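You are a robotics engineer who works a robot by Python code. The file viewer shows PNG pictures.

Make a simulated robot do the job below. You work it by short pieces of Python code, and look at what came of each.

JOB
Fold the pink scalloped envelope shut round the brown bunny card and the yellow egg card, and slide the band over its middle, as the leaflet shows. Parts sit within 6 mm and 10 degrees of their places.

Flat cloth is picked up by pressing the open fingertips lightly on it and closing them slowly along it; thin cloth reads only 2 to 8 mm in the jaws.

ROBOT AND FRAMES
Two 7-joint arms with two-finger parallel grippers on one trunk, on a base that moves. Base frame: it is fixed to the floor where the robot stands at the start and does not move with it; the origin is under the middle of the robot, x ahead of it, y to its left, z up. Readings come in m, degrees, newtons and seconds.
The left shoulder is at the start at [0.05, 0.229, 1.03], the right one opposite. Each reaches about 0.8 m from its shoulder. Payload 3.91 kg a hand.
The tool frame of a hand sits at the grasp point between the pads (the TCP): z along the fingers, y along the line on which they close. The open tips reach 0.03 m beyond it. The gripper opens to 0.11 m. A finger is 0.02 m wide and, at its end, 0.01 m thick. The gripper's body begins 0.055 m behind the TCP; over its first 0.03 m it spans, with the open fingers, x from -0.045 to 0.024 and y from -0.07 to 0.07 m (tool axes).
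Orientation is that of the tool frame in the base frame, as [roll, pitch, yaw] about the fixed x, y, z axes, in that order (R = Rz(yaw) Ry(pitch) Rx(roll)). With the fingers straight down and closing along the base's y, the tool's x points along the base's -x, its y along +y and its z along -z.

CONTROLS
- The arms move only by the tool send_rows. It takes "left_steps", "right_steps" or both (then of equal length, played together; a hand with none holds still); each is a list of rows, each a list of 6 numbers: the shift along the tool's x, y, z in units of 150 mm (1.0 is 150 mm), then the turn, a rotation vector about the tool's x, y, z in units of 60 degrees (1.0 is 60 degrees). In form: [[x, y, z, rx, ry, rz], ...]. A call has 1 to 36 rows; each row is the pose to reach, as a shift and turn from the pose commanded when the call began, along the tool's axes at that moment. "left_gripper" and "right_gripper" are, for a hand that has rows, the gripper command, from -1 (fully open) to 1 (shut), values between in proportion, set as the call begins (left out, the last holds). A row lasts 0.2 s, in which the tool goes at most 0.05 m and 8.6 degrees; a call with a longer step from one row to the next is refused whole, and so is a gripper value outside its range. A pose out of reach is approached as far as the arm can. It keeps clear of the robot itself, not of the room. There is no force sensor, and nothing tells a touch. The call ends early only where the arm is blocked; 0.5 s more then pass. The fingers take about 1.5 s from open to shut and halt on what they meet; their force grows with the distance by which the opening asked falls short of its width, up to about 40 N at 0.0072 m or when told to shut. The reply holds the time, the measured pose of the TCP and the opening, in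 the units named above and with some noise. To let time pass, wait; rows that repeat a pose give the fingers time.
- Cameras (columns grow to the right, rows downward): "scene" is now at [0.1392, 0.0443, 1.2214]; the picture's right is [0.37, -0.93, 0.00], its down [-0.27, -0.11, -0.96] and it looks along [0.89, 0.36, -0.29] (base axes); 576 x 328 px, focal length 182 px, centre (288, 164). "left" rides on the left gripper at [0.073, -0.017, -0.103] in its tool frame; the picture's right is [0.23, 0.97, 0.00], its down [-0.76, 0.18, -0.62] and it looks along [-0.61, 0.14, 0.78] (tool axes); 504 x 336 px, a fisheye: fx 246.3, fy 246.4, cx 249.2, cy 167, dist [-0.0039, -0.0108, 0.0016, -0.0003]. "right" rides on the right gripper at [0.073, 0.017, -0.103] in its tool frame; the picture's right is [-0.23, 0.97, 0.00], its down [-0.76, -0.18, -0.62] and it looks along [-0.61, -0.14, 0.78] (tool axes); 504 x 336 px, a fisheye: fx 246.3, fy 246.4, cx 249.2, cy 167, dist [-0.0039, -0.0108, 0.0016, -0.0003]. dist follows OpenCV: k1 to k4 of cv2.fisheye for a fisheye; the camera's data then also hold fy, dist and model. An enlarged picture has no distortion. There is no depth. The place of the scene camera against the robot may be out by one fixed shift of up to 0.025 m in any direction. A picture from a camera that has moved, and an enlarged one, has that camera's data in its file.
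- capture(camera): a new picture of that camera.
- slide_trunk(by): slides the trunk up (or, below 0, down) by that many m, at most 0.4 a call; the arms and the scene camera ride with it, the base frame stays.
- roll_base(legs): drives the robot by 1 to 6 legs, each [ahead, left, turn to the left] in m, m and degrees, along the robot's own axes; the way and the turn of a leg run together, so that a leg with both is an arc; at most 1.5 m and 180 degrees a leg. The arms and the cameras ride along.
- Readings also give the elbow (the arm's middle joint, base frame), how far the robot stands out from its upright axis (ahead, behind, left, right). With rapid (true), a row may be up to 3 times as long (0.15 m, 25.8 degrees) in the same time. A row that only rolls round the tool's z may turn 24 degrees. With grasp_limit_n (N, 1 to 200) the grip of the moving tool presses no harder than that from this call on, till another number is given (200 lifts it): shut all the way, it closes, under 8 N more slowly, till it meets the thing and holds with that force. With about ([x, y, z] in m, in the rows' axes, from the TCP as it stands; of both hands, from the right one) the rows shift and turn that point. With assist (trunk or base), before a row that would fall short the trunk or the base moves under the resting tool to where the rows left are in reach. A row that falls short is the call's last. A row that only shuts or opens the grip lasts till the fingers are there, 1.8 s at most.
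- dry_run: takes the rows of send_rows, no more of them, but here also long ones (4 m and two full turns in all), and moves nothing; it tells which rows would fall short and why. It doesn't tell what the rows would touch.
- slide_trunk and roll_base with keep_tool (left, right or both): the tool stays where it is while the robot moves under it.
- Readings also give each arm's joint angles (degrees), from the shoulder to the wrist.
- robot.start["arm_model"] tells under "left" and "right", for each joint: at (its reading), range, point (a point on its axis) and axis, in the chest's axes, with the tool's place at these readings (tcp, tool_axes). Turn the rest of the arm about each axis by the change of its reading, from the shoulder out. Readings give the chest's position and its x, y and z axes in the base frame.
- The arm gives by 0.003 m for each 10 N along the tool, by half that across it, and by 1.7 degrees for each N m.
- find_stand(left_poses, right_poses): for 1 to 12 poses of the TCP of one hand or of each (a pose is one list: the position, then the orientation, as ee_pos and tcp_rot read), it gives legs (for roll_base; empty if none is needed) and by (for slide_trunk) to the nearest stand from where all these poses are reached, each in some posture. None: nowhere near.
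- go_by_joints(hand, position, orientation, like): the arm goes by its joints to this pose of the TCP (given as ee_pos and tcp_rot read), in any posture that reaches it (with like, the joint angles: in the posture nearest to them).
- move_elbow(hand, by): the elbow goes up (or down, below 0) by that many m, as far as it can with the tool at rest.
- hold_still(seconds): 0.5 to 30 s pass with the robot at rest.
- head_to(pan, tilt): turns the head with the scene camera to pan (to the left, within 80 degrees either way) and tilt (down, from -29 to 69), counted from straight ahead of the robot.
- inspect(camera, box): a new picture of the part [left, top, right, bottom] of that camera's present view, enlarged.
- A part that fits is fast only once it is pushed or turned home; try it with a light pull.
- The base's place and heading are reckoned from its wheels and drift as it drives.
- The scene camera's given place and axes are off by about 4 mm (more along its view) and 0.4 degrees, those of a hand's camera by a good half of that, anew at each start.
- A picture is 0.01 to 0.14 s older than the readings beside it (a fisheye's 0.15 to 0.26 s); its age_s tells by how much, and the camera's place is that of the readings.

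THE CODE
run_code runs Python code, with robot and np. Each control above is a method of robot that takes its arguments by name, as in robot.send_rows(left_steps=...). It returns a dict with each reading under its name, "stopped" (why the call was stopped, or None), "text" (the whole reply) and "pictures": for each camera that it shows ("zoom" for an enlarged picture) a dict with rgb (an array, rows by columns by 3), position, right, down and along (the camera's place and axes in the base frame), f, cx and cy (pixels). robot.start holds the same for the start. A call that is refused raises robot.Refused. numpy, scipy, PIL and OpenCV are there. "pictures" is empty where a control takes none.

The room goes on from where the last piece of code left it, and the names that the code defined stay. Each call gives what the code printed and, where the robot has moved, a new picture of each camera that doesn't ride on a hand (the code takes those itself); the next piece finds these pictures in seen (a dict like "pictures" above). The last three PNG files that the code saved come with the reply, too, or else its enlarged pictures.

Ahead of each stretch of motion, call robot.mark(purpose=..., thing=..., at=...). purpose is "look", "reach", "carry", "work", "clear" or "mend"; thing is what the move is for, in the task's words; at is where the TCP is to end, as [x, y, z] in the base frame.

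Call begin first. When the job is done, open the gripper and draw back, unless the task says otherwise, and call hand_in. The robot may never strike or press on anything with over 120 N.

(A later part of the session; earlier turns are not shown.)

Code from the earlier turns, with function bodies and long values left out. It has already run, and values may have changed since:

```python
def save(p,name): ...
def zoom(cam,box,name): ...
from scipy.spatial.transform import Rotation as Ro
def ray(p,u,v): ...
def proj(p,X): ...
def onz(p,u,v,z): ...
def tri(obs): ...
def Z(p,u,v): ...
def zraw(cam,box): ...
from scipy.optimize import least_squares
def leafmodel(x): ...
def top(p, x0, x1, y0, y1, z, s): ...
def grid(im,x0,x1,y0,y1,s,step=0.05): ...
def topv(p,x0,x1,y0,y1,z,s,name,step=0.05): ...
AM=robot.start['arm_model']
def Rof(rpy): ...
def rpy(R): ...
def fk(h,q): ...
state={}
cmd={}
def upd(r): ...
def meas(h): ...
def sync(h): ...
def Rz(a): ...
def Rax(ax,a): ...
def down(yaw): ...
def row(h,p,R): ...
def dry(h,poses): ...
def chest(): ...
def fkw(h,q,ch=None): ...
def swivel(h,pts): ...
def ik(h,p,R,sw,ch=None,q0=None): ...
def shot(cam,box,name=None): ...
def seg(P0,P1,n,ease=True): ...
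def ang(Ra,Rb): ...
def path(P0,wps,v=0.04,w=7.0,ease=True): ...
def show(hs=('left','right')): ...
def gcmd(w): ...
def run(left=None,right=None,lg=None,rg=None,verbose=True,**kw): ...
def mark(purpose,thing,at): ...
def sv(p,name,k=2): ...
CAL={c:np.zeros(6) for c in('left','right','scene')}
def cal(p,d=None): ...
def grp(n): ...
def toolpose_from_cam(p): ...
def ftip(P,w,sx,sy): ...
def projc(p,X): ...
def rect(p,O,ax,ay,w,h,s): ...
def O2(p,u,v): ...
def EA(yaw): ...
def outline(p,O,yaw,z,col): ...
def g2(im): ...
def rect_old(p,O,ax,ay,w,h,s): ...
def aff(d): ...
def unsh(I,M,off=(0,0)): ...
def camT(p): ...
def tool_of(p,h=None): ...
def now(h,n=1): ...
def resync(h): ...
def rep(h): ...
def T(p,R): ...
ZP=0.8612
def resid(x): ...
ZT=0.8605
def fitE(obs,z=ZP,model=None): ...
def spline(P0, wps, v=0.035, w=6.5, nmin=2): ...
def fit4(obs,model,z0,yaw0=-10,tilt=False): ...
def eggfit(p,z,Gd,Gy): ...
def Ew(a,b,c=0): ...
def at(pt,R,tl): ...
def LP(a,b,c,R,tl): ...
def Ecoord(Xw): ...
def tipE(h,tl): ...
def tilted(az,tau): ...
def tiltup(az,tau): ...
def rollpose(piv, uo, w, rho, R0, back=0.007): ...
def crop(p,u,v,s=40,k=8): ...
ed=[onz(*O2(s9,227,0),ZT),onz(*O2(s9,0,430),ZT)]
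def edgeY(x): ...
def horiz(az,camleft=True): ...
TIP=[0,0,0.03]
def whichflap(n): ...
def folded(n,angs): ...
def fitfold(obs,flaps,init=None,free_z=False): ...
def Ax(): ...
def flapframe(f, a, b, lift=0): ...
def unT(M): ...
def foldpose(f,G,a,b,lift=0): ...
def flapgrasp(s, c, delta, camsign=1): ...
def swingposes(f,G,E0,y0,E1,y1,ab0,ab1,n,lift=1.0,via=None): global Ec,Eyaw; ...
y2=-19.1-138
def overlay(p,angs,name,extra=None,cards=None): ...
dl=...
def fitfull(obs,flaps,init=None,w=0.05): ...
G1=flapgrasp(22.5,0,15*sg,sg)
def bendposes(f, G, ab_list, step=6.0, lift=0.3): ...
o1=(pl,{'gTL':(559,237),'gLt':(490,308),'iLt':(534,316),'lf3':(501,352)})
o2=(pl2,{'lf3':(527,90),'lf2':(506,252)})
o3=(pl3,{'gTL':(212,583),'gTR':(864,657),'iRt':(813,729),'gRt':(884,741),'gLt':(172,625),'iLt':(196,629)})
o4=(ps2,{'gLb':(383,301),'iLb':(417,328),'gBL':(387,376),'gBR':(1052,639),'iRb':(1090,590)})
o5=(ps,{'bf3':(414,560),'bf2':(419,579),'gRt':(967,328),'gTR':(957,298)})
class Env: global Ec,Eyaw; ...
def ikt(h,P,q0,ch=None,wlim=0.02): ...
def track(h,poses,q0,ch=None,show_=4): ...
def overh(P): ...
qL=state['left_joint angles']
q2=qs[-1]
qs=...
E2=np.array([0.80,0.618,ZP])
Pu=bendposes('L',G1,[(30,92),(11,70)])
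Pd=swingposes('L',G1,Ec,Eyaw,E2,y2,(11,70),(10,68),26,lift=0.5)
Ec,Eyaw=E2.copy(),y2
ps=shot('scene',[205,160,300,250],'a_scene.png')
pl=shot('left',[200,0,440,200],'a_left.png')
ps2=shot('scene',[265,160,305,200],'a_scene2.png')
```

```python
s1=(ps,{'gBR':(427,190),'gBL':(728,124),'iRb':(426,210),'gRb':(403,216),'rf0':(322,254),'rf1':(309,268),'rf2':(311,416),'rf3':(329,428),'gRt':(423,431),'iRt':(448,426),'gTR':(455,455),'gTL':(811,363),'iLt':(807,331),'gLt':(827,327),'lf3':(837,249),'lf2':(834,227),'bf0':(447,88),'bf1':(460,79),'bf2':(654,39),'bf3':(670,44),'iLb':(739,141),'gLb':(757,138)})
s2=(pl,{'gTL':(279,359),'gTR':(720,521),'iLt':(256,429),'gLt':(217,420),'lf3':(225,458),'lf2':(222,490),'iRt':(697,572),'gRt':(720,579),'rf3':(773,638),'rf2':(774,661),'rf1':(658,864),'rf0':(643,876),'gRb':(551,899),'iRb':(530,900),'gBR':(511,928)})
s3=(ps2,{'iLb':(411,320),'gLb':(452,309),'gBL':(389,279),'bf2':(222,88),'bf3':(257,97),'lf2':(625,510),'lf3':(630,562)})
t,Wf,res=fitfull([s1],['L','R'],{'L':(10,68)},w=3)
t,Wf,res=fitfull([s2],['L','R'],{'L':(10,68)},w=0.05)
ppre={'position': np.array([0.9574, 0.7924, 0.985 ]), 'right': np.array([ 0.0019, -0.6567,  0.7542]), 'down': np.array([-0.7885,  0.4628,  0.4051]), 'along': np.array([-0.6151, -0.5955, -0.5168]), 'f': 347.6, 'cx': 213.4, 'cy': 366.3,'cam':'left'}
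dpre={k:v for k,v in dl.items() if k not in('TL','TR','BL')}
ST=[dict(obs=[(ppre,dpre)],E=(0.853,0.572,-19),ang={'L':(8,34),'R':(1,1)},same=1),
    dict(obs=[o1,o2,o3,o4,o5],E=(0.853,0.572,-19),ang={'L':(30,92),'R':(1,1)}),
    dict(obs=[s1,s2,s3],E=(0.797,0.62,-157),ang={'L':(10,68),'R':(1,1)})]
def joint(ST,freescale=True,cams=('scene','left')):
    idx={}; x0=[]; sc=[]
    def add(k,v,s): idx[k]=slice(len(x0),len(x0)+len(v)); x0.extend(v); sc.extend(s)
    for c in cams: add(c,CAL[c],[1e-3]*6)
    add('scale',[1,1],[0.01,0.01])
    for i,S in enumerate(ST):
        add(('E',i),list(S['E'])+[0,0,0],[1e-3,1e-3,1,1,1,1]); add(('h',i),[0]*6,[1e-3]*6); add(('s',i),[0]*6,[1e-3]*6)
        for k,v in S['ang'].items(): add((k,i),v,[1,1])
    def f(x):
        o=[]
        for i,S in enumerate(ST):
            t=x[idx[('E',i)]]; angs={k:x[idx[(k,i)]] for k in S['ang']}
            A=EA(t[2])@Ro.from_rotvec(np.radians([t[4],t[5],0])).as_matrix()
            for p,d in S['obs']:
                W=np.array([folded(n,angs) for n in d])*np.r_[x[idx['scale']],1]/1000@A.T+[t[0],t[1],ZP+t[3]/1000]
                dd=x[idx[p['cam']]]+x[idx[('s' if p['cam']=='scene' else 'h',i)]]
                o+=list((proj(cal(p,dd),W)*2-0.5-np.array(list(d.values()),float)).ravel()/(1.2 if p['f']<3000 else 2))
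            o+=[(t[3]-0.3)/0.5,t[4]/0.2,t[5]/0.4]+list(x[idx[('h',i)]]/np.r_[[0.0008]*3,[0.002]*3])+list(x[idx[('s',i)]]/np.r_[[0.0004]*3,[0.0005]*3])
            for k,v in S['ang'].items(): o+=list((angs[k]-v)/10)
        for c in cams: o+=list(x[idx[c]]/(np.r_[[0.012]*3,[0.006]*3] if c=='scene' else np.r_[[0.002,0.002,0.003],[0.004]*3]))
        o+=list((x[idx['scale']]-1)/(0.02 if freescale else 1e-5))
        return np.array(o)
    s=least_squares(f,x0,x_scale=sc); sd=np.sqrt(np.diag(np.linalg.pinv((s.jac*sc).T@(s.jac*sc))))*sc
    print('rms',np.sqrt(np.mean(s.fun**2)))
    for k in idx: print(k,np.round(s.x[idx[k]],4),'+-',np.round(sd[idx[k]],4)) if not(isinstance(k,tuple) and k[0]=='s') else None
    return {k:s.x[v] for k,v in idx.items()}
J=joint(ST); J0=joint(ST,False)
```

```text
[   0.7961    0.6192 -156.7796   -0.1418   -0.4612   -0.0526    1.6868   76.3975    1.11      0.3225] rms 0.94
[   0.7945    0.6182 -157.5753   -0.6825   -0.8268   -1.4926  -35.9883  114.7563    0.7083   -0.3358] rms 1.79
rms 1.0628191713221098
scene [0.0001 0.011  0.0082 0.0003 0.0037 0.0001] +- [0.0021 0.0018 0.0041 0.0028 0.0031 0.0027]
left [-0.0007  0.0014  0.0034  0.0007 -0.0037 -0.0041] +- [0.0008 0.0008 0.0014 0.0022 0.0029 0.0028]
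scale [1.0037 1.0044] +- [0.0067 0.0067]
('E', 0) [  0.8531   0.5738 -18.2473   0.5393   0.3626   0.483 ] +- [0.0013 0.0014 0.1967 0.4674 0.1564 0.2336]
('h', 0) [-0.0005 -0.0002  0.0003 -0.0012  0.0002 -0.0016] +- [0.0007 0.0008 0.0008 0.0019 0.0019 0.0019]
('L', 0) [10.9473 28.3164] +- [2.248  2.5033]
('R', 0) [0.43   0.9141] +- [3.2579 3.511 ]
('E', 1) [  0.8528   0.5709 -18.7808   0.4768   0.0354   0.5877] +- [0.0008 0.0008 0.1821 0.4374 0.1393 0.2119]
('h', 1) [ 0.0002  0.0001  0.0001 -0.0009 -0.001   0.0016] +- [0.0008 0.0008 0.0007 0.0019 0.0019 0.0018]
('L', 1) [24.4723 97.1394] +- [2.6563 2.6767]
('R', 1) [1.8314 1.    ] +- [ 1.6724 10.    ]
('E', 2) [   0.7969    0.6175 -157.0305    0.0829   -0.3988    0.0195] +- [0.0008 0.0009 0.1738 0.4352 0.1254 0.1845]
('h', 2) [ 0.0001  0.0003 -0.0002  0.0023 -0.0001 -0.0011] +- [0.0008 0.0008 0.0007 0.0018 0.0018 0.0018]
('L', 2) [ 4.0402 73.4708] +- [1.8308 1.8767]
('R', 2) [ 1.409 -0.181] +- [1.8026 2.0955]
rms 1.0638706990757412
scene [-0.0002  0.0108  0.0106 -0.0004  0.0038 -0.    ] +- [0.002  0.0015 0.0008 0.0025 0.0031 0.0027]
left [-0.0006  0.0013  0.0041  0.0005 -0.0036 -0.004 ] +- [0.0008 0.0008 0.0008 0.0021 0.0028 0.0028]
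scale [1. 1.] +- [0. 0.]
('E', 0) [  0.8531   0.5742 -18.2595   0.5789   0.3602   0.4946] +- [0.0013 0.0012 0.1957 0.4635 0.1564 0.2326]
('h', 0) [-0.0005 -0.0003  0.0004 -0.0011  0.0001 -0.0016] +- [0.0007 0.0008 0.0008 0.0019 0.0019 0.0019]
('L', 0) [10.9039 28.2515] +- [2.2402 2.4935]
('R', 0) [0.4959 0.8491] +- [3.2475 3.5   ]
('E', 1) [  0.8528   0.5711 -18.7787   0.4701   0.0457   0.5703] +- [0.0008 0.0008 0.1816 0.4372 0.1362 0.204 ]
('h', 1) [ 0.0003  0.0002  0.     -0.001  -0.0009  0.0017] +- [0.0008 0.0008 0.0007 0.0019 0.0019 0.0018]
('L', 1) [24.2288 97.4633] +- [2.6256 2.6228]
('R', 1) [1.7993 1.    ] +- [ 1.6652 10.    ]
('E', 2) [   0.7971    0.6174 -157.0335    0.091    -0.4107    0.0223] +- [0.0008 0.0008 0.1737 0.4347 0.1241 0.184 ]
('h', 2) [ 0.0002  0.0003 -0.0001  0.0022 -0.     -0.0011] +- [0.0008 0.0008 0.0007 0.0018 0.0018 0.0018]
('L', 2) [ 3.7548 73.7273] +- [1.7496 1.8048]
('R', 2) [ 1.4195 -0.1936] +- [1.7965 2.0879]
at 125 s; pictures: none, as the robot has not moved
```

```python
CAL['scene']=J0['scene'].copy(); CAL['left']=J0['left'].copy()
Ec=np.array([0.7971,0.6174,ZP]); Eyaw=-157.0
for o in [O2(ps,327,430),O2(ps,519,64),O2(ps,213,654),O2(pl,775,634),O2(pl,1007,403)]:
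    w=onz(*o,ZT); print(np.round(w,4),'edge diff mm %.1f'%((w[1]-edgeY(w[0]))*1000))
for p_,kn,dot,fr,fl,d1,d5 in [(ps,(659,221),(509,257),(600,186),(689,165),(544,247),(471,266)),(pl,(329,771),(508,794),(354,860),None,(469,790),(545,797))]:
    print('knot',np.round(Ecoord(onz(*O2(p_,*kn),ZP+0.001)),1),'dot',np.round(Ecoord(onz(*O2(p_,*dot),ZP+0.001)),1))
GR=flapgrasp(23,-18,-15,-1); Pg=foldpose('R',GR,0,0,lift=1.0); print('overhang',overh(Pg),Pg[0])
Prel=cmd['left']; up=(Prel[0]-Prel[1][:,2]*0.035,Prel[1])
pre=(Pg[0]-Pg[1][:,2]*0.04+[0,0,0.002],Pg[1])
mid=foldpose('R',GR,0,60,lift=45); mid=(mid[0]+EA(Eyaw)@[0.012,0,0],mid[1])
mid0=((up[0]+mid[0])/2+[0,0,0.015],down(rpy(Prel[1])[2]+75))
print(rpy(Prel[1]),rpy(mid0[1]),rpy(mid[1]),rpy(Pg[1]))
way=spline(Prel,[up,mid0,mid,pre,Pg],v=0.04,w=7.5); print(len(way))
for P in way[::3]: print(np.round(Ecoord(P[0]+P[1]@TIP)),np.round(rpy(P[1])))
PbR=bendposes('R',GR,[(0,0),(22,24),(25,95)],lift=0.5)
print(dry('left',way[1::2]+[Pg]+PbR[2::3]))
```

```text
[0.7075 0.7116 0.8605] edge diff mm -2.1
[0.9239 0.6937 0.8605] edge diff mm -3.8
[0.6181 0.7178 0.8605] edge diff mm -2.6
[0.706  0.7116 0.8605] edge diff mm -2.3
[0.6179 0.7187 0.8605] edge diff mm -1.8
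knot [-27.6 -19.9   1.7] dot [ 41.1 -19.3   1.7]
knot [-27.1 -20.5   1.7] dot [ 41.8 -20.    1.7]
overhang [8.2, 21.7] [0.753  0.7475 0.8619]
[ 167.5896  -14.6648 -153.9114] [180.       0.     101.0886] [149.1325 -12.9525  30.6307] [90.  0. 38.]
40
[-95.  -9.  48.] [ 168.  -15. -154.]
[-95. -13.  62.] [ 170.  -15. -165.]
[-84. -14.  67.] [173. -13. 177.]
[-64. -15.  70.] [177. -11. 158.]
[-36. -16.  72.] [179.  -7. 136.]
[ -6. -15.  73.] [-180.   -3.  114.]
[ 22. -17.  73.] [175.   1.  92.]
[ 54. -20.  72.] [165.  -1.  70.]
[ 84. -20.  69.] [156.  -5.  50.]
[108. -18.  65.] [149. -13.  31.]
[124. -14.  48.] [129.  -9.  35.]
[139. -10.  19.] [110.  -5.  37.]
[146.  -8.   4.] [95. -1. 38.]
[108. -18.   1.] [90.  0. 38.]
left hand would fall short: row 8, 9, 10, 11, 12, 13, 14, 15, 16, 17, 18, 19, 20, 21, 22, 23, 24, 25, 26, 27, 28, 29 (row 8: joint 7 at its end (1 is at the shoulder); short by 0.022 m and 15.0 degrees; another posture of the arm reaches the last pose; with assist the robot looks for a place from which the rows are in reach)
at 125 s; pictures: scene
```

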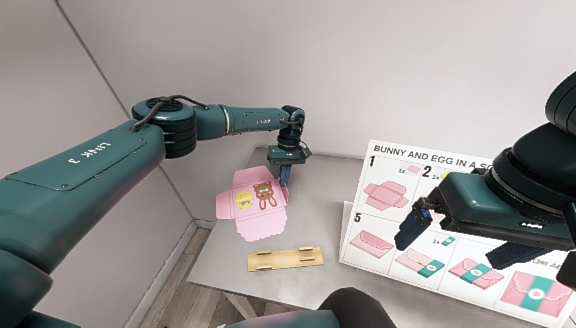

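```python
ed=[np.array(e,float)-np.r_[0,0.0023,np.zeros(len(e)-2)] for e in ed]
mid0=((up[0]+mid[0])/2+[0,0,0.015],Rof([178,-10,-62]))
way=spline(Prel,[up,mid0,mid,pre,Pg],v=0.04,w=7.8); print(len(way),overh(Pg))
for P in way[::3]: print(np.round(Ecoord(P[0]+P[1]@TIP)),np.round(rpy(P[1])))
print(dry('left',way[1::2]+[Pg]+PbR[2::3]))
qs=track('left',way+PbR,state['left_joint angles']); print(np.round(qs[::3]))
```

```text
39 [10.5, 24.0]
[-95.  -9.  48.] [ 168.  -15. -154.]
[-96. -11.  62.] [ 168.  -13. -143.]
[-84. -11.  68.] [ 170.  -12. -126.]
[-60. -11.  71.] [ 172.  -10. -106.]
[-28. -12.  73.] [175.  -9. -85.]
[  5. -14.  74.] [178. -10. -62.]
[ 32. -14.  74.] [171. -15. -38.]
[ 61. -15.  72.] [163. -18. -12.]
[ 89. -17.  69.] [155. -16.  13.]
[112. -17.  64.] [144. -12.  32.]
[128. -13.  40.] [123.  -8.  35.]
[142.  -9.  13.] [105.  -4.  37.]
[147.  -8.   3.] [90. -0. 38.]
left hand would fall short: row 14, 15, 16, 17, 18, 19, 20, 21, 22, 23, 24, 25, 26, 27, 28 (row 14: joint 3, 7 at its end (1 is at the shoulder); short by 0.005 m and 70.0 degrees; another posture of the arm reaches the last pose; with assist the robot looks for a place from which the rows are in reach)
max err 0.1 at 48/64 margins [62. 34.  0. 22. 57. 21. 61.] end [  95.   30. -123.   97.   78.  -90.  -86.]
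[[  86.   11. -104.   51.  -74.   93. -111.]
 [  88.   14. -103.   54.  -72.   91. -100.]
 [  89.   22. -103.   64.  -71.   86.  -81.]
 [  91.   31. -104.   77.  -73.   78.  -59.]
 [  93.   41. -106.   89.  -77.   71.  -34.]
 [  96.   49. -108.  101.  -86.   66.   -7.]
 [  94.   59. -108.  107.  -87.   59.   12.]
 [  93.   69. -108.  113.  -91.   51.   33.]
 [  90.   78. -108.  119.  -99.   44.   57.]
 [  87.   86. -110.  122. -105.   33.   74.]
 [  79.   90. -118.  114.  -10.   12.  -26.]
 [  62.   82. -117.   99.   43.   41.  -77.]
 [  51.   73. -116.   86.   52.   65.  -80.]
 [  53.   71. -114.   88.   53.   57.  -81.]
 [  59.   77. -113.   97.   48.   39.  -80.]
 [  69.   82. -115.  107.   35.   16.  -69.]
 [ 108.   79. -147.  116.   73.   -7. -104.]
 [ 102.   74. -132.  119.   62.  -34.  -89.]
 [ 102.   62. -127.  118.   65.  -54.  -85.]
 [ 100.   49. -124.  112.   70.  -70.  -83.]
 [  98.   38. -123.  104.   75.  -82.  -84.]
 [  95.   30. -123.   97.   78.  -90.  -86.]]
at 125 s; pictures: scene
```

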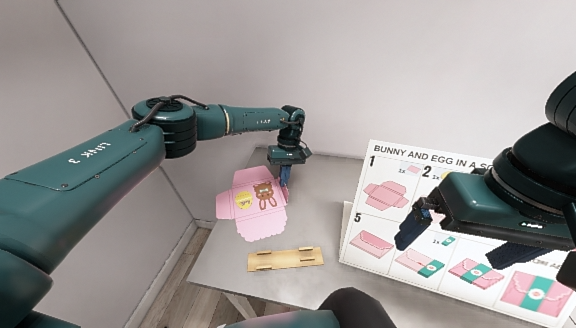

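```python
def thin(P0,poses,n=36):
    idx=np.unique(np.round(np.linspace(0,len(poses)-1,min(n,len(poses)))).astype(int)); return [poses[i] for i in idx]
E3=np.array([0.80,0.60,ZP]); y3=-67
def planR(dl_,dmid):
    GR=flapgrasp(23,-16,dl_,-1); Pg=foldpose('R',GR,0,0,lift=1.0)
    pre=(Pg[0]-Pg[1][:,2]*0.04+[0,0,0.002],Pg[1])
    Gm=flapgrasp(23,-16,dmid,-1); mid=foldpose('R',Gm,0,55,lift=42); mid=(mid[0]+EA(Eyaw)@[0.014,0,0],mid[1])
    mid0=((up[0]+mid[0])/2+[0,0,0.015],Rof([178,-5,-65]))
    way=spline(Prel,[up,mid0,mid,pre,Pg],v=0.04,w=7.8)
    B=bendposes('R',GR,[(0,0),(22,24),(25,95)],lift=0.5); U=bendposes('R',GR,[(25,95),(4,74)]); S=swingposes('R',GR,Ec,Eyaw,E3,y3,(4,74),(4,74),16)
    return GR,Pg,way,B,U,S
for dl_,dmid in [(-35,-40),(-25,-35),(-5,5),(0,10),(8,15),(15,20)]:
    GR,Pg,way,B,U,S=planR(dl_,dmid)
    print(dl_,dmid,overh(Pg),dry('left',thin(Prel,way,16)+thin(Pg,B,13)[1:]+[U[-1]]+thin(None,S,5)[1:])[:230])
```

```text
-35 -40 [7.4, 25.2] left hand would fall short: row 12, 13, 14, 15, 16, 17, 18, 19, 20, 21, 22, 23, 24, 25, 26, 29, 30, 31 (row 12: joint 3, 5 at its end (1 is at the shoulder); short by 0.005 m and 48.0 degrees; another posture of the arm reaches th
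-25 -35 [8.4, 24.2] left hand would fall short: row 12, 13, 14, 15, 16, 17, 18, 19, 20, 21, 22, 23, 24, 25, 26, 29, 30, 31 (row 12: joint 3, 5 at its end (1 is at the shoulder); short by 0.005 m and 50.0 degrees; another posture of the arm reaches th
-5 5 [10.9, 21.6] left hand would fall short: row 26, 27, 28, 29, 30, 31, 32 (row 26: joint 7 at its end (1 is at the shoulder); short by 0.003 m and 114.0 degrees; another posture of the arm reaches the last pose; with assist the robot looks for a
0 10 [11.7, 20.9] left hand would fall short: row 26, 27, 28, 29, 30, 31, 32 (row 26: joint 7 at its end (1 is at the shoulder); short by 0.003 m and 116.0 degrees; another posture of the arm reaches the last pose; with assist the robot looks for a
8 15 [13.0, 19.6] left hand would fall short: row 26, 27, 28, 29, 30, 31, 32 (row 26: joint 7 at its end (1 is at the shoulder); short by 0.004 m and 118.0 degrees; another posture of the arm reaches the last pose; with assist the robot looks for a
15 20 [14.1, 18.4] left hand would fall short: row 26, 27, 28, 29, 30, 31, 32 (row 26: joint 7 at its end (1 is at the shoulder); short by 0.004 m and 120.0 degrees; another posture of the arm reaches the last pose; with assist the robot looks for a
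at 125 s; pictures: scene
```

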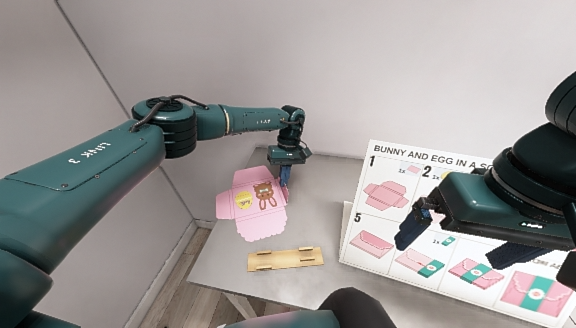

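```python
GR,Pg,way,B,U,S=planR(8,15)
rows=thin(Prel,way,12)+B
r=robot.dry_run(left_steps=[row('left',*P) for P in rows[:36]]); print(len(B),{k:v for k,v in r.items() if k!='pictures'})
qs=track('left',way+B+U+S,state['left_joint angles']); print(np.round(qs[::3]))
```

```text
25 {'stopped': None, 'text': 'left hand would fall short: row 33, 34, 35, 36 (row 33: joint 7 at its end (1 is at the shoulder); short by 0.002 m and 116.0 degrees; another posture of the arm reaches the last pose; with assist the robot looks for a place from which the rows are in reach)', 'left hand would fall short': 'row 33, 34, 35, 36 (row 33: joint 7 at its end (1 is at the shoulder); short by 0.002 m and 116.0 degrees; another posture of the arm reaches the last pose; with assist the robot looks for a place from which the rows are in reach)'}
max err 0.0 at 82/87 margins [72. 34. 24. 17. 17.  6.  0.] end [  26.   31.  -41.  125. -147.  109.  172.]
[[  86.   11. -104.   51.  -74.   93. -111.]
 [  88.   14. -103.   54.  -73.   91.  -99.]
 [  90.   21. -104.   64.  -72.   86.  -79.]
 [  92.   31. -105.   77.  -74.   79.  -56.]
 [  94.   40. -108.   89.  -79.   73.  -31.]
 [  96.   48. -109.   96.  -82.   70.   -8.]
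 [  94.   56. -108.   95.  -73.   69.    3.]
 [  91.   64. -107.   95.  -64.   66.   14.]
 [  88.   71. -107.   95.  -56.   61.   24.]
 [  78.   78. -105.   93.  -37.   53.    8.]
 [  60.   76. -101.   81.   -4.   58.  -30.]
 [  46.   67.  -96.   65.   15.   75.  -49.]
 [  44.   62.  -95.   65.   19.   74.  -53.]
 [  50.   68.  -97.   75.   12.   62.  -46.]
 [  60.   74. -101.   85.   -4.   49.  -30.]
 [  75.   76. -108.   95.  -32.   41.    0.]
 [  89.   72. -115.  100.  -61.   45.   35.]
 [  96.   62. -119.  100.  -75.   57.   57.]
 [  98.   50. -121.   96.  -79.   69.   69.]
 [  97.   39. -122.   88.  -79.   80.   75.]
 [  94.   30. -122.   80.  -79.   89.   77.]
 [  94.   34. -120.   83.  -80.   87.   76.]
 [  94.   48. -116.   93.  -82.   75.   72.]
 [  92.   59. -112.   99.  -81.   64.   63.]
 [  91.   63. -112.  104.  -83.   60.   71.]
 [  91.   66. -113.  113.  -92.   57.   98.]
 [  89.   65. -112.  122. -106.   57.  134.]
 [  83.   58. -106.  127. -118.   64.  170.]
 [  32.   41.  -49.  127. -138.  100.  172.]]
at 125 s; pictures: scene
```

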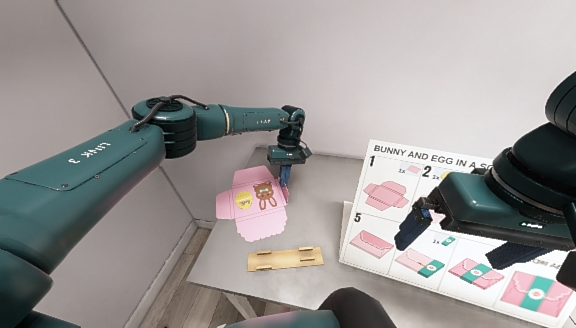

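```python
def rows_of(h,poses):
    out=[]; prev=np.zeros(3)
    for P in poses:
        r_=np.array(row(h,*P)); v=r_[3:]; n=np.linalg.norm(v)
        if n>1e-6:
            c=[v*(n+6*k)/n for k in(-2,-1,0,1)]; v=min(c,key=lambda a:np.linalg.norm(a-prev))
        prev=v; out.append([float(x) for x in np.r_[r_[:3],v]])
    return out
def dry(h,poses): return robot.dry_run(**{h+'_steps':rows_of(h,poses)})['text']
def run(left=None,right=None,lg=None,rg=None,verbose=True,**kw):
    L={'left':left,'right':right}; L={h:list(v) for h,v in L.items() if v}
    n=max(len(v) for v in L.values())
    for h in L: L[h]+= [L[h][-1]]*(n-len(L[h]))
    for i in range(0,n,36):
        a={h+'_steps':rows_of(h,L[h][i:i+36]) for h in L}
        if i==0:
            if lg is not None: a['left_gripper']=gcmd(lg)
            if rg is not None: a['right_gripper']=gcmd(rg)
        r=robot.send_rows(**a,**kw); upd(r)
        for h in L: cmd[h]=L[h][i:i+36][-1]
        if r['stopped']:
            print('STOPPED',r['stopped']); print(r['text'])
            for h in L: sync(h)
            break
    if verbose: print('t',state['t'],'chest',state['chest position']); show(list(L))
    return r
for dl_,dmid,E3,y3 in [(8,15,np.array([0.85,0.60,ZP]),-75),(15,20,np.array([0.85,0.60,ZP]),-75),(8,15,np.array([0.83,0.60,ZP]),-85)]:
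    GR,Pg,way,B,U,S=planR(dl_,dmid)
    print(dl_,dmid,E3,y3,dry('left',thin(Prel,way,12)+thin(Pg,B,10)[1:])[:230])
    qs=track('left',way+B+U+S,state['left_joint angles']); q3=qs[-1]
    with Env(E3,y3):
        for d2 in (0,10):
            GB=flapgrasp(50,-10,d2,-1); PB=foldpose('B',GB,0,0,1); print('  B',d2,overh(PB),np.round(PB[0],3),np.round(rpy(PB[1])))
            track('left',[PB]+bendposes('B',GB,[(0,0),(22,24),(25,95)],step=12),[44,62,-95,65,19,74,-53])
```

```text
8 15 [0.85   0.6    0.8612] -75 every row is in reach
max err 0.0 at 84/87 margins [72. 34. 24. 25. 35. 21.  0.] end [  48.   44.  -62.  117. -129.   89.  172.]
  B 0 [13.9, 20.5] [0.821 0.749 0.862] [90.  0. 15.]
max err 0.0 at 5/14 margins [ 61.  37.  13.  46.  88.  29. 105.] end [  99.   14. -132.   67.  -76.   86.   67.]
  B 10 [15.6, 18.8] [0.826 0.749 0.862] [90. -0.  5.]
max err 0.0 at 0/14 margins [ 64.  34.  14.  25.  97.  19. 113.] end [  96.   11. -132.   54.  -67.   92.   59.]
15 20 [0.85   0.6    0.8612] -75 every row is in reach
max err 0.0 at 85/87 margins [74. 34. 25. 25. 39. 21.  0.] end [  50.   51.  -66.  119. -125.   77.  172.]
  B 0 [13.9, 20.5] [0.821 0.749 0.862] [90.  0. 15.]
max err 0.0 at 5/14 margins [ 61.  37.  13.  46.  88.  29. 105.] end [  99.   14. -132.   67.  -76.   86.   67.]
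  B 10 [15.6, 18.8] [0.826 0.749 0.862] [90. -0.  5.]
max err 0.0 at 0/14 margins [ 64.  34.  14.  25.  97.  19. 113.] end [  96.   11. -132.   54.  -67.   92.   59.]
8 15 [0.83   0.6    0.8612] -85 every row is in reach
max err 0.0 at 86/87 margins [72. 34. 24. 23. 46. 21.  0.] end [  74.   54.  -95.  121. -118.   70.  172.]
  B 0 [17.6, 20.8] [0.827 0.751 0.862] [90.  0.  5.]
max err 0.0 at 0/14 margins [ 61.  39.  14.  24.  83.  18. 106.] end [ 102.   16. -132.   77.  -81.   83.   66.]
  B 10 [19.3, 19.1] [0.832 0.751 0.862] [90.  0. -5.]
max err 15.2 at 0/14 margins [ 69.  37.  19.   6.  88.   5. 114.] end [  97.   14. -128.   65.  -76.   92.   58.]
at 125 s; pictures: scene
```

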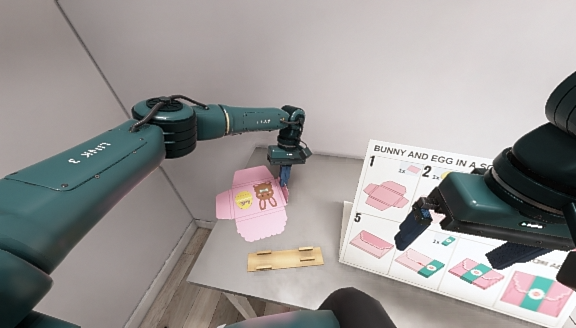

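```python
ANG={'L':(4,73)}
GR=flapgrasp(23,-14,8,-1); Pg=foldpose('R',GR,0,0,lift=1.2)
pre=(Pg[0]-Pg[1][:,2]*0.034+[0,0,0.001],Pg[1])
Gm=flapgrasp(23,-14,15,-1); mid=foldpose('R',Gm,0,55,lift=36); mid=(mid[0]+EA(Eyaw)@[0.02,0,0],mid[1])
mid0=((up[0]+mid[0])/2+[0,0,0.012],Rof([178,-5,-65]))
way=spline(Prel,[up,mid0,mid,pre],v=0.04,w=7.8); print(len(way),overh(Pg))
for P in way[::3]: print(np.round(Ecoord(P[0]+P[1]@TIP)),np.round(rpy(P[1])))
d=dry('left',thin(None,way+[Pg])); print(d)
if d.startswith('every'):
    mark('clear','left side flap of the envelope',up[0])
    run(left=[Prel],lg=0.026,verbose=False)
    mark('reach','right side flap of the envelope',Pg[0])
    run(left=way)
    pl=shot('left',[130,20,400,200]); overlay(pl,ANG,'a_left.png'); ps=shot('scene',[195,160,300,250]); overlay(ps,ANG,'a_scene.png')
```

```text
36 [12.1, 18.7]
[-95.  -9.  48.] [ 168.  -15. -154.]
[-95. -12.  60.] [ 168.  -13. -142.]
[-80. -12.  63.] [ 169.  -10. -125.]
[-51. -14.  64.] [ 171.   -7. -105.]
[-13. -17.  65.] [175.  -5. -82.]
[ 21. -19.  65.] [175.  -6. -59.]
[ 54. -15.  64.] [164.  -5. -36.]
[ 86. -13.  61.] [154.   0. -14.]
[111. -13.  57.] [146.   8.   6.]
[123. -15.  51.] [132.  10.  13.]
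[132. -17.  34.] [114.   5.  13.]
[138. -18.  14.] [98.  2. 14.]
every row is in reach
t 133.4 chest [0.31, 0.4728, 1.2089]
left p [0.7521 0.7826 0.8631] err mm [ 0.9 -1.5  0. ] rpy [90.0, -0.1, 15.1] rerr [ 0.03 -0.1   0.1 ] w 0.0258 q [45.3, 64.1, -98.7, 61.9, 20.6, 79.7, -53.7] el [0.516, 0.9529, 1.1001]
at 133 s; pictures: scene, a_left.png, a_scene.png
```

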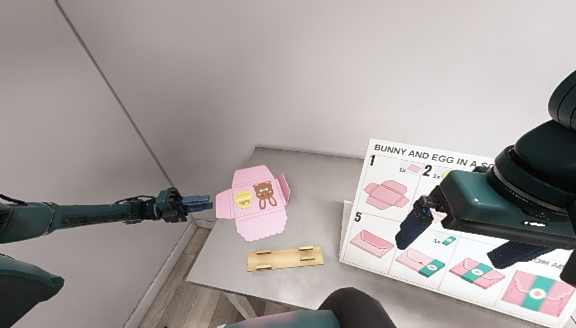

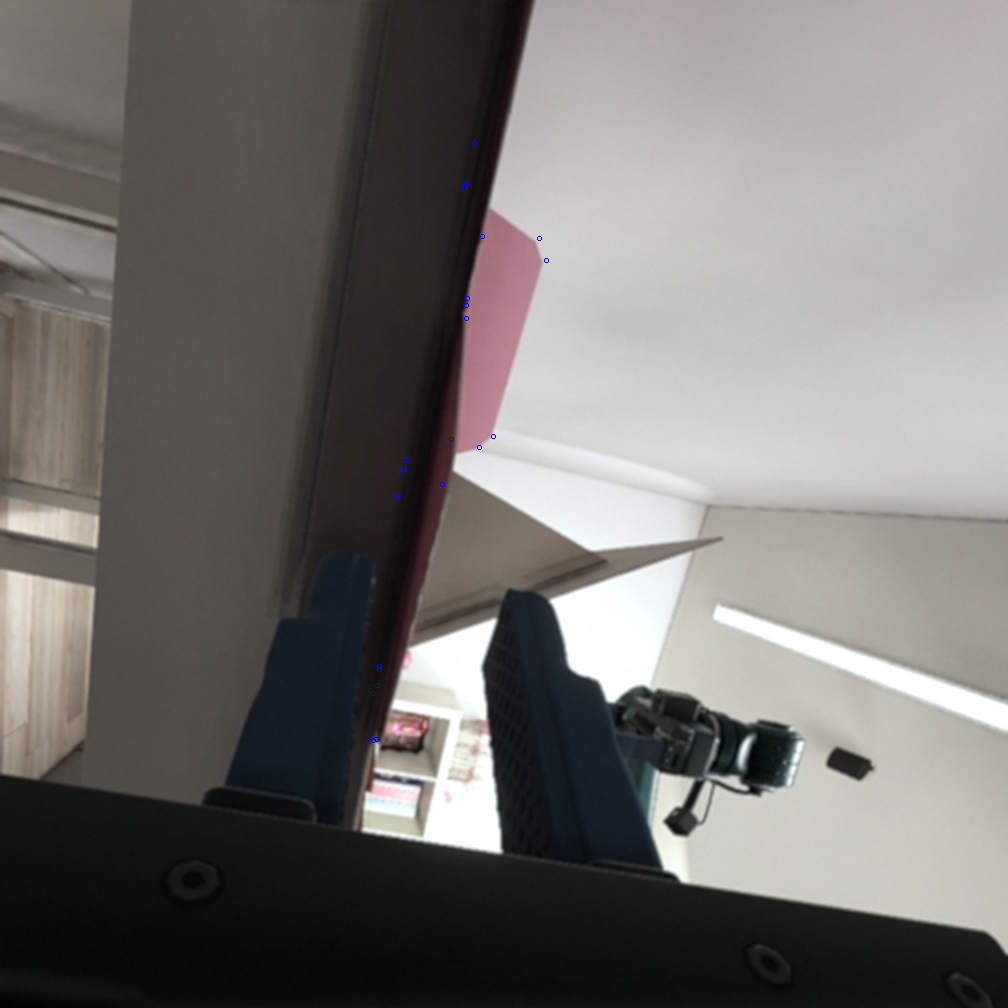

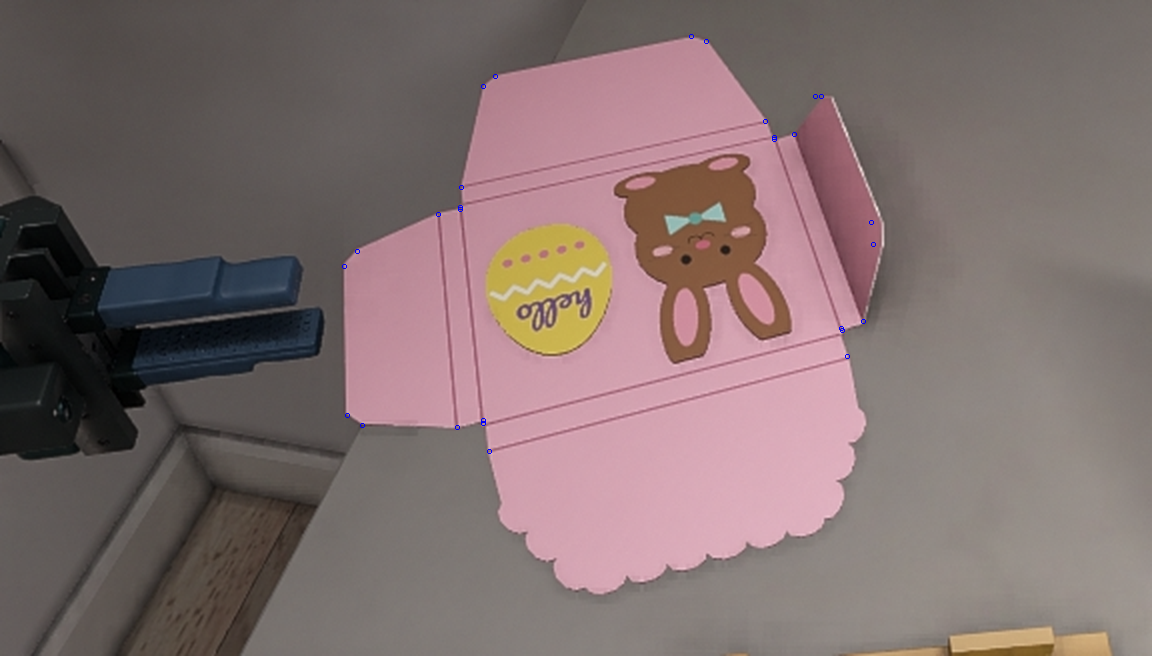

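```python
ANG={'L':(3,67)}
run(left=path(cmd['left'],[Pg],v=0.012),lg=0.016,verbose=False)
run(left=[Pg],lg=0.0,grasp_limit_n=15)
B=bendposes('R',GR,[(0,0),(22,24),(27,95)],lift=0.5,step=6.5)
d=dry('left',B); print(len(B),d)
ps0=shot('scene',[195,160,300,250]); overlay(ps0,ANG,'a_scene0.png')
if d.startswith('every'):
    mark('work','right side flap of the envelope (crease it)',B[-1][0])
    run(left=B+[B[-1]])
    pl=shot('left',[130,20,400,200]); overlay(pl,{**ANG,'R':(27,95)},'a_left.png'); ps=shot('scene',[195,160,300,250]); overlay(ps,{**ANG,'R':(27,95)},'a_scene.png')
```

```text
t 135.5 chest [0.3101, 0.4728, 1.2089]
left p [0.7581 0.7503 0.8632] err mm [-1.9 -1.   1.1] rpy [90.0, -0.1, 15.1] rerr [ 0.03 -0.1   0.1 ] w 0.0 q [45.7, 62.7, -97.7, 65.7, 20.4, 74.4, -54.1] el [0.522, 0.9479, 1.0946]
23 every row is in reach
t 140.7 chest [0.3087, 0.4741, 1.2113]
left p [0.791  0.6761 0.9104] err mm [-1.   0.1 -0.2] rpy [-147.8, 6.7, 27.1] rerr [-0.01 -0.09 -0.15] w 0.0 q [93.5, 26.7, -123.5, 77.1, -78.6, 92.7, 77.6] el [0.6814, 0.7924, 1.2165]
at 141 s; pictures: scene, a_scene0.png, a_left.png, a_scene.png
```

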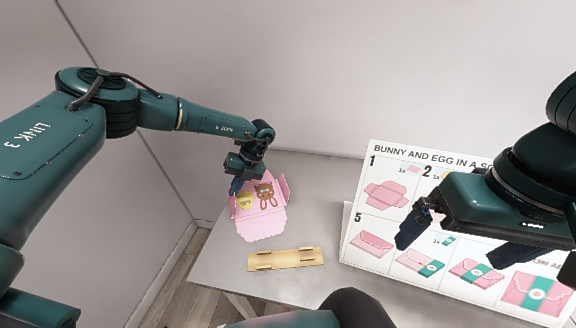

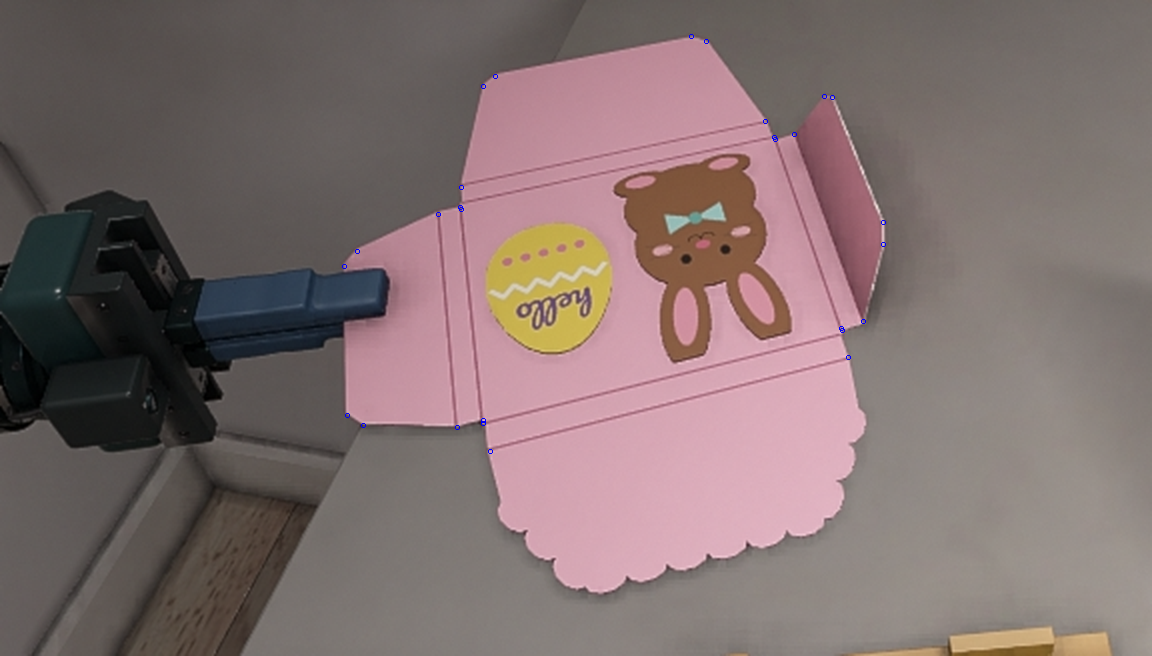

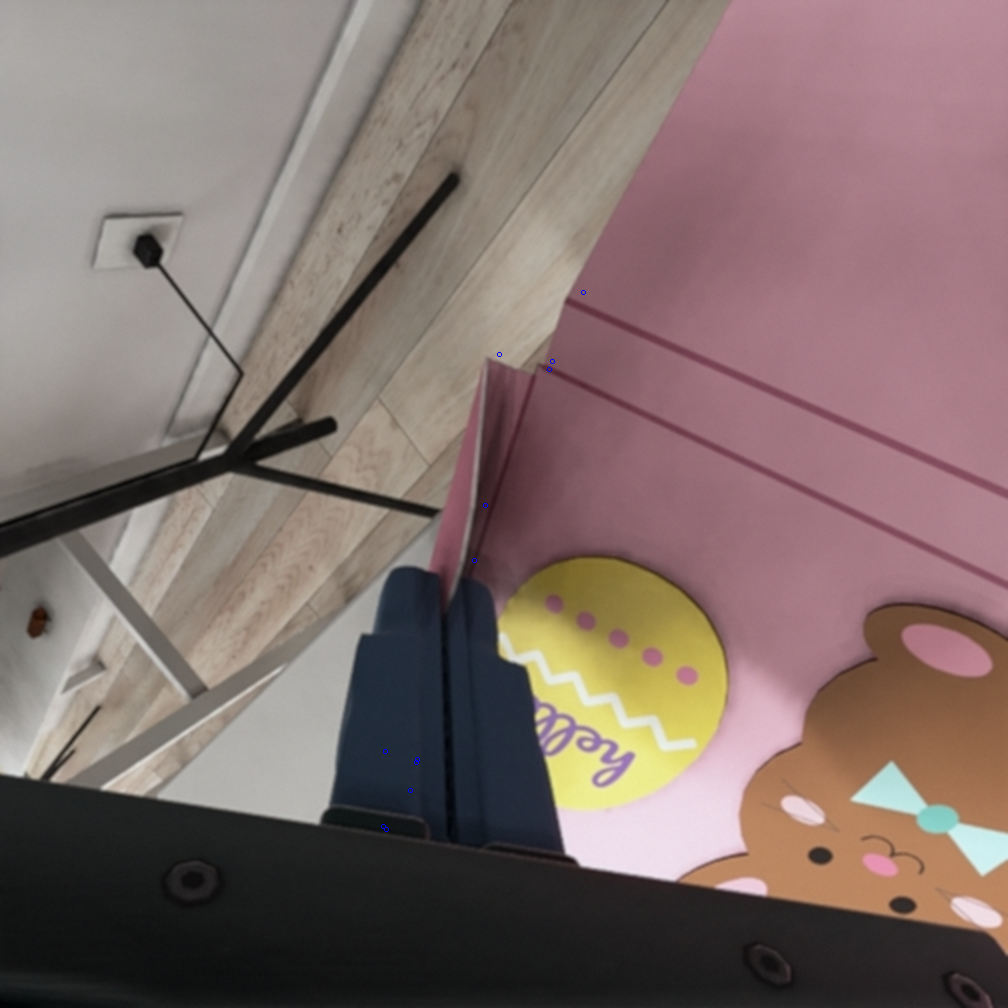

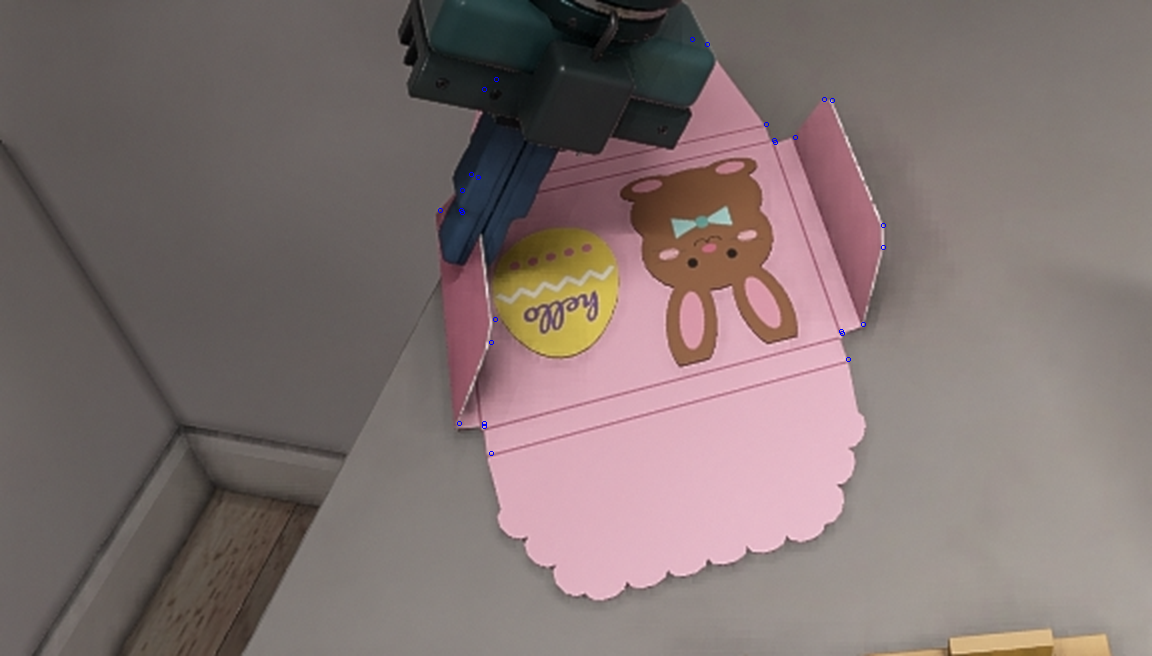

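```python
ps2=shot('scene',[212,195,247,230],'a_scene.png'); ps=shot('scene',[205,160,300,250],'a_scene0.png')
```

```text
at 141 s; pictures: a_scene.png, a_scene0.png
```

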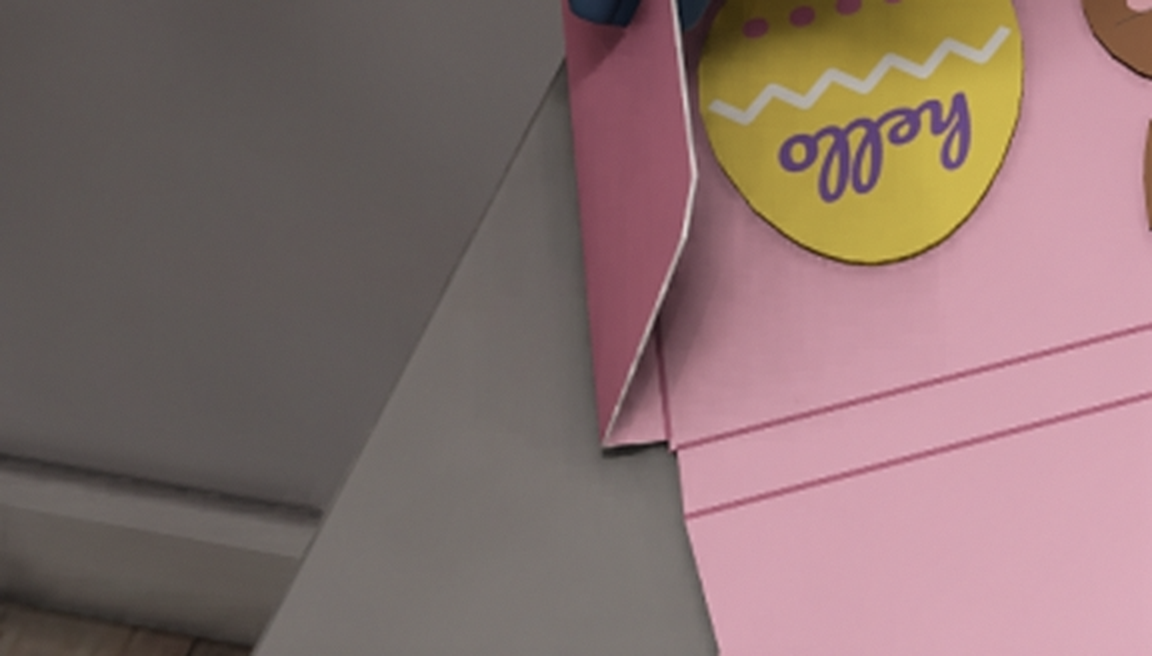

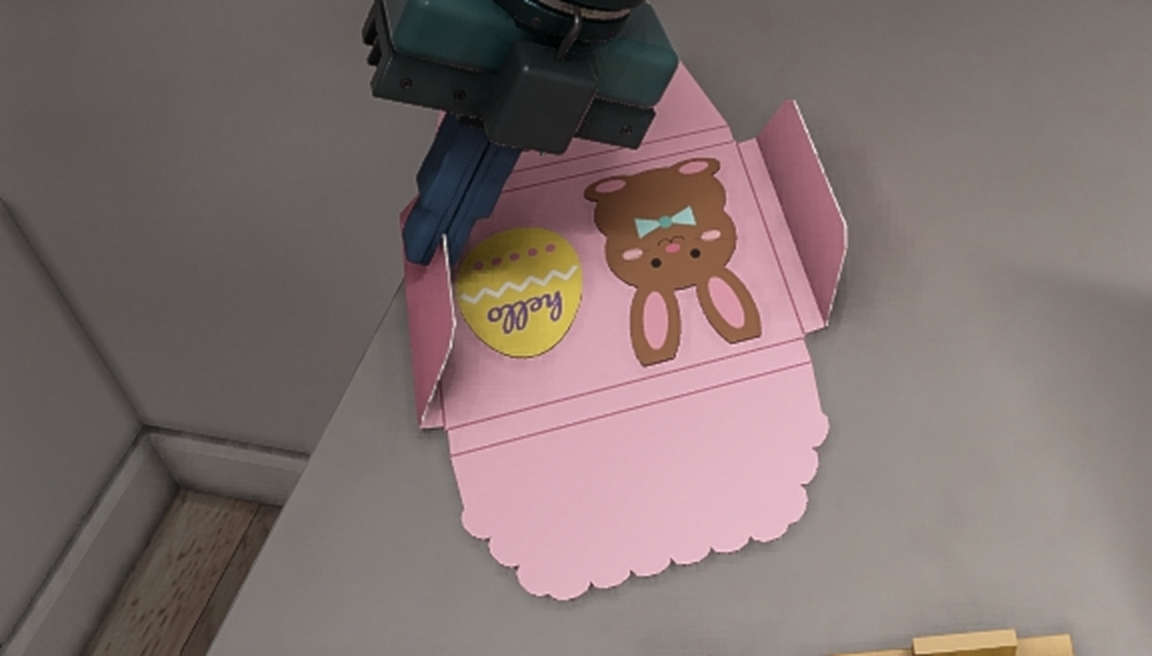

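```python
a1=(ps2,{'gRt':(604,445),'iRt':(668,440),'gTR':(686,517),'rf3':(685,237),'rf2':(695,177)})
a2=(ps,{'gTR':(452,456),'gTL':(810,363),'iLt':(806,333),'gLt':(826,326),'gBL':(727,126),'iLb':(738,143),'gLb':(756,139),'lf3':(846,247),'lf2':(845,225),'lf1':(795,100),'gRb':(400,215)})
t,Wf,res=fitfull([a1,a2],['L','R'],{'L':(3,67),'R':(20,100)},w=1); print(np.round(res[:-3].reshape(-1,2),1).tolist())
print('knot',np.round(Ecoord(onz(*O2(ps,665,222),ZP+0.001)),1),'dot',np.round(Ecoord(onz(*O2(ps,515,257),ZP+0.001)),1))
```

```text
[   0.795     0.6179 -156.9716    1.3225    0.3068   -0.0902    8.4466   61.3179   16.9176  105.1563] rms 0.82
[[-1.2, 0.1], [1.5, -0.8], [0.6, 1.0], [-0.1, -0.0], [0.2, -0.2], [-0.9, 0.3], [0.3, -1.1], [-2.5, 0.2], [-0.4, -0.6], [1.0, -0.0], [-0.7, 1.5], [0.8, -1.0], [-0.1, 0.4], [0.6, 0.6], [-0.6, 0.3], [0.0, -0.1]]
knot [-29.9 -18.4   1.7] dot [ 38.6 -18.3   1.7]
at 141 s; pictures: none, as the robot has not moved
```

```python
Ec=np.array([0.7964,0.6178,ZP])
# grasp as it really sits: re-derive from the commanded pose
U=bendposes('R',GR,[(27,95),(4,70)],lift=0.5)
for E3,y3 in [(np.array([0.85,0.598,ZP]),-84),(np.array([0.84,0.598,ZP]),-80),(np.array([0.86,0.598,ZP]),-80)]:
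    S=swingposes('R',GR,Ec,Eyaw,E3,y3,(4,70),(3,68),17,lift=0.5)
    print(E3,y3,dry('left',U+S)[:200])
    qs=track('left',U+S,state['left_joint angles'])
    with Env(E3,y3):
        for d2 in (-8,0):
            GB=flapgrasp(50,0,d2,-1); PB=foldpose('B',GB,0,0,1); print('  B',d2,overh(PB),np.round(PB[0],3),np.round(rpy(PB[1])))
            track('left',[(PB[0]-PB[1][:,2]*0.034,PB[1]),PB]+bendposes('B',GB,[(0,0),(22,24),(25,95)],step=12),[44,62,-95,65,19,74,-53])
```

```text
[0.85   0.598  0.8612] -84 every row is in reach
max err 0.0 at 25/27 margins [75. 52. 25. 21. 33. 24.  0.] end [  60.   52.  -81.  122. -131.   76.  172.]
  B -8 [13.6, 19.9] [0.83  0.748 0.862] [90.  0. 14.]
max err 0.0 at 0/15 margins [ 59.  39.  12.  35.  76.  27. 100.] end [ 103.   16. -133.   82.  -88.   80.   72.]
  B 0 [15.0, 18.5] [0.834 0.748 0.862] [90.  0.  6.]
max err 4.3 at 0/15 margins [ 64.  38.  17.   6.  83.   8. 108.] end [ 100.   15. -130.   73.  -81.   85.   64.]
[0.84   0.598  0.8612] -80 every row is in reach
max err 0.0 at 24/27 margins [75. 52. 25. 19. 28. 24.  0.] end [  47.   48.  -66.  123. -136.   86.  172.]
  B -8 [10.4, 18.0] [0.81  0.746 0.862] [90.  0. 18.]
max err 0.0 at 7/15 margins [60. 40. 15. 42. 76. 32. 96.] end [ 102.   17. -130.   83.  -88.   83.   76.]
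  B 0 [11.7, 16.7] [0.814 0.747 0.862] [90.  0. 10.]
max err 0.0 at 0/15 margins [ 61.  38.  15.  35.  85.  24. 103.] end [ 101.   15. -131.   75.  -79.   85.   69.]
[0.86   0.598  0.8612] -80 every row is in reach
max err 0.0 at 24/27 margins [75. 52. 25. 22. 31. 24.  0.] end [  53.   48.  -71.  119. -133.   82.  172.]
  B -8 [11.9, 19.5] [0.83  0.746 0.862] [90.  0. 18.]
max err 0.0 at 7/15 margins [ 58.  38.   9.  44.  79.  34. 100.] end [ 102.   15. -133.   77.  -85.   81.   72.]
  B 0 [13.2, 18.2] [0.834 0.747 0.862] [90.  0. 10.]
max err 0.0 at 0/15 margins [ 61.  36.  12.  23.  87.  18. 108.] end [ 100.   13. -133.   68.  -77.   84.   64.]
at 141 s; pictures: scene
```

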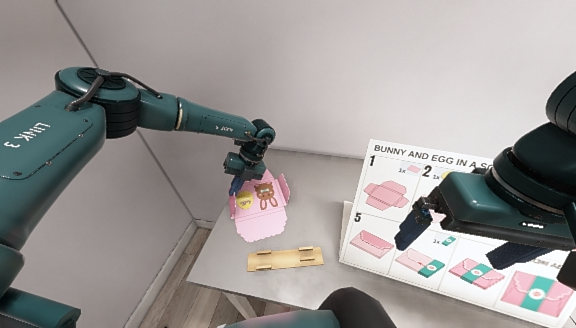

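```python
E3=np.array([0.85,0.598,ZP]); y3=-86
S=swingposes('R',GR,Ec,Eyaw,E3,y3,(4,70),(3,68),16,lift=0.5)
d=dry('left',U+S); print(d)
if d.startswith('every'):
    mark('carry','envelope (turn its bottom flap to the table edge)',S[-1][0])
    run(left=U+S)
    Ec,Eyaw=E3.copy(),y3; ANG={'L':(3,67),'R':(3,68)}
    ps=shot('scene',[205,145,300,235]); overlay(ps,ANG,'a_scene.png'); pl=shot('left',[130,0,440,210]); overlay(pl,ANG,'a_left.png')
```

```text
every row is in reach
t 146.2 chest [0.3086, 0.4739, 1.2112]
left p [0.7473 0.6072 0.9115] err mm [ 0.5 -1.8 -0.3] rpy [161.0, 7.3, 91.4] rerr [ 0.26  0.18 -0.  ] w 0.0 q [68.6, 53.5, -90.3, 121.9, -128.2, 71.5, 172.7] el [0.5918, 0.9135, 1.1371]
at 146 s; pictures: scene, a_scene.png, a_left.png
```

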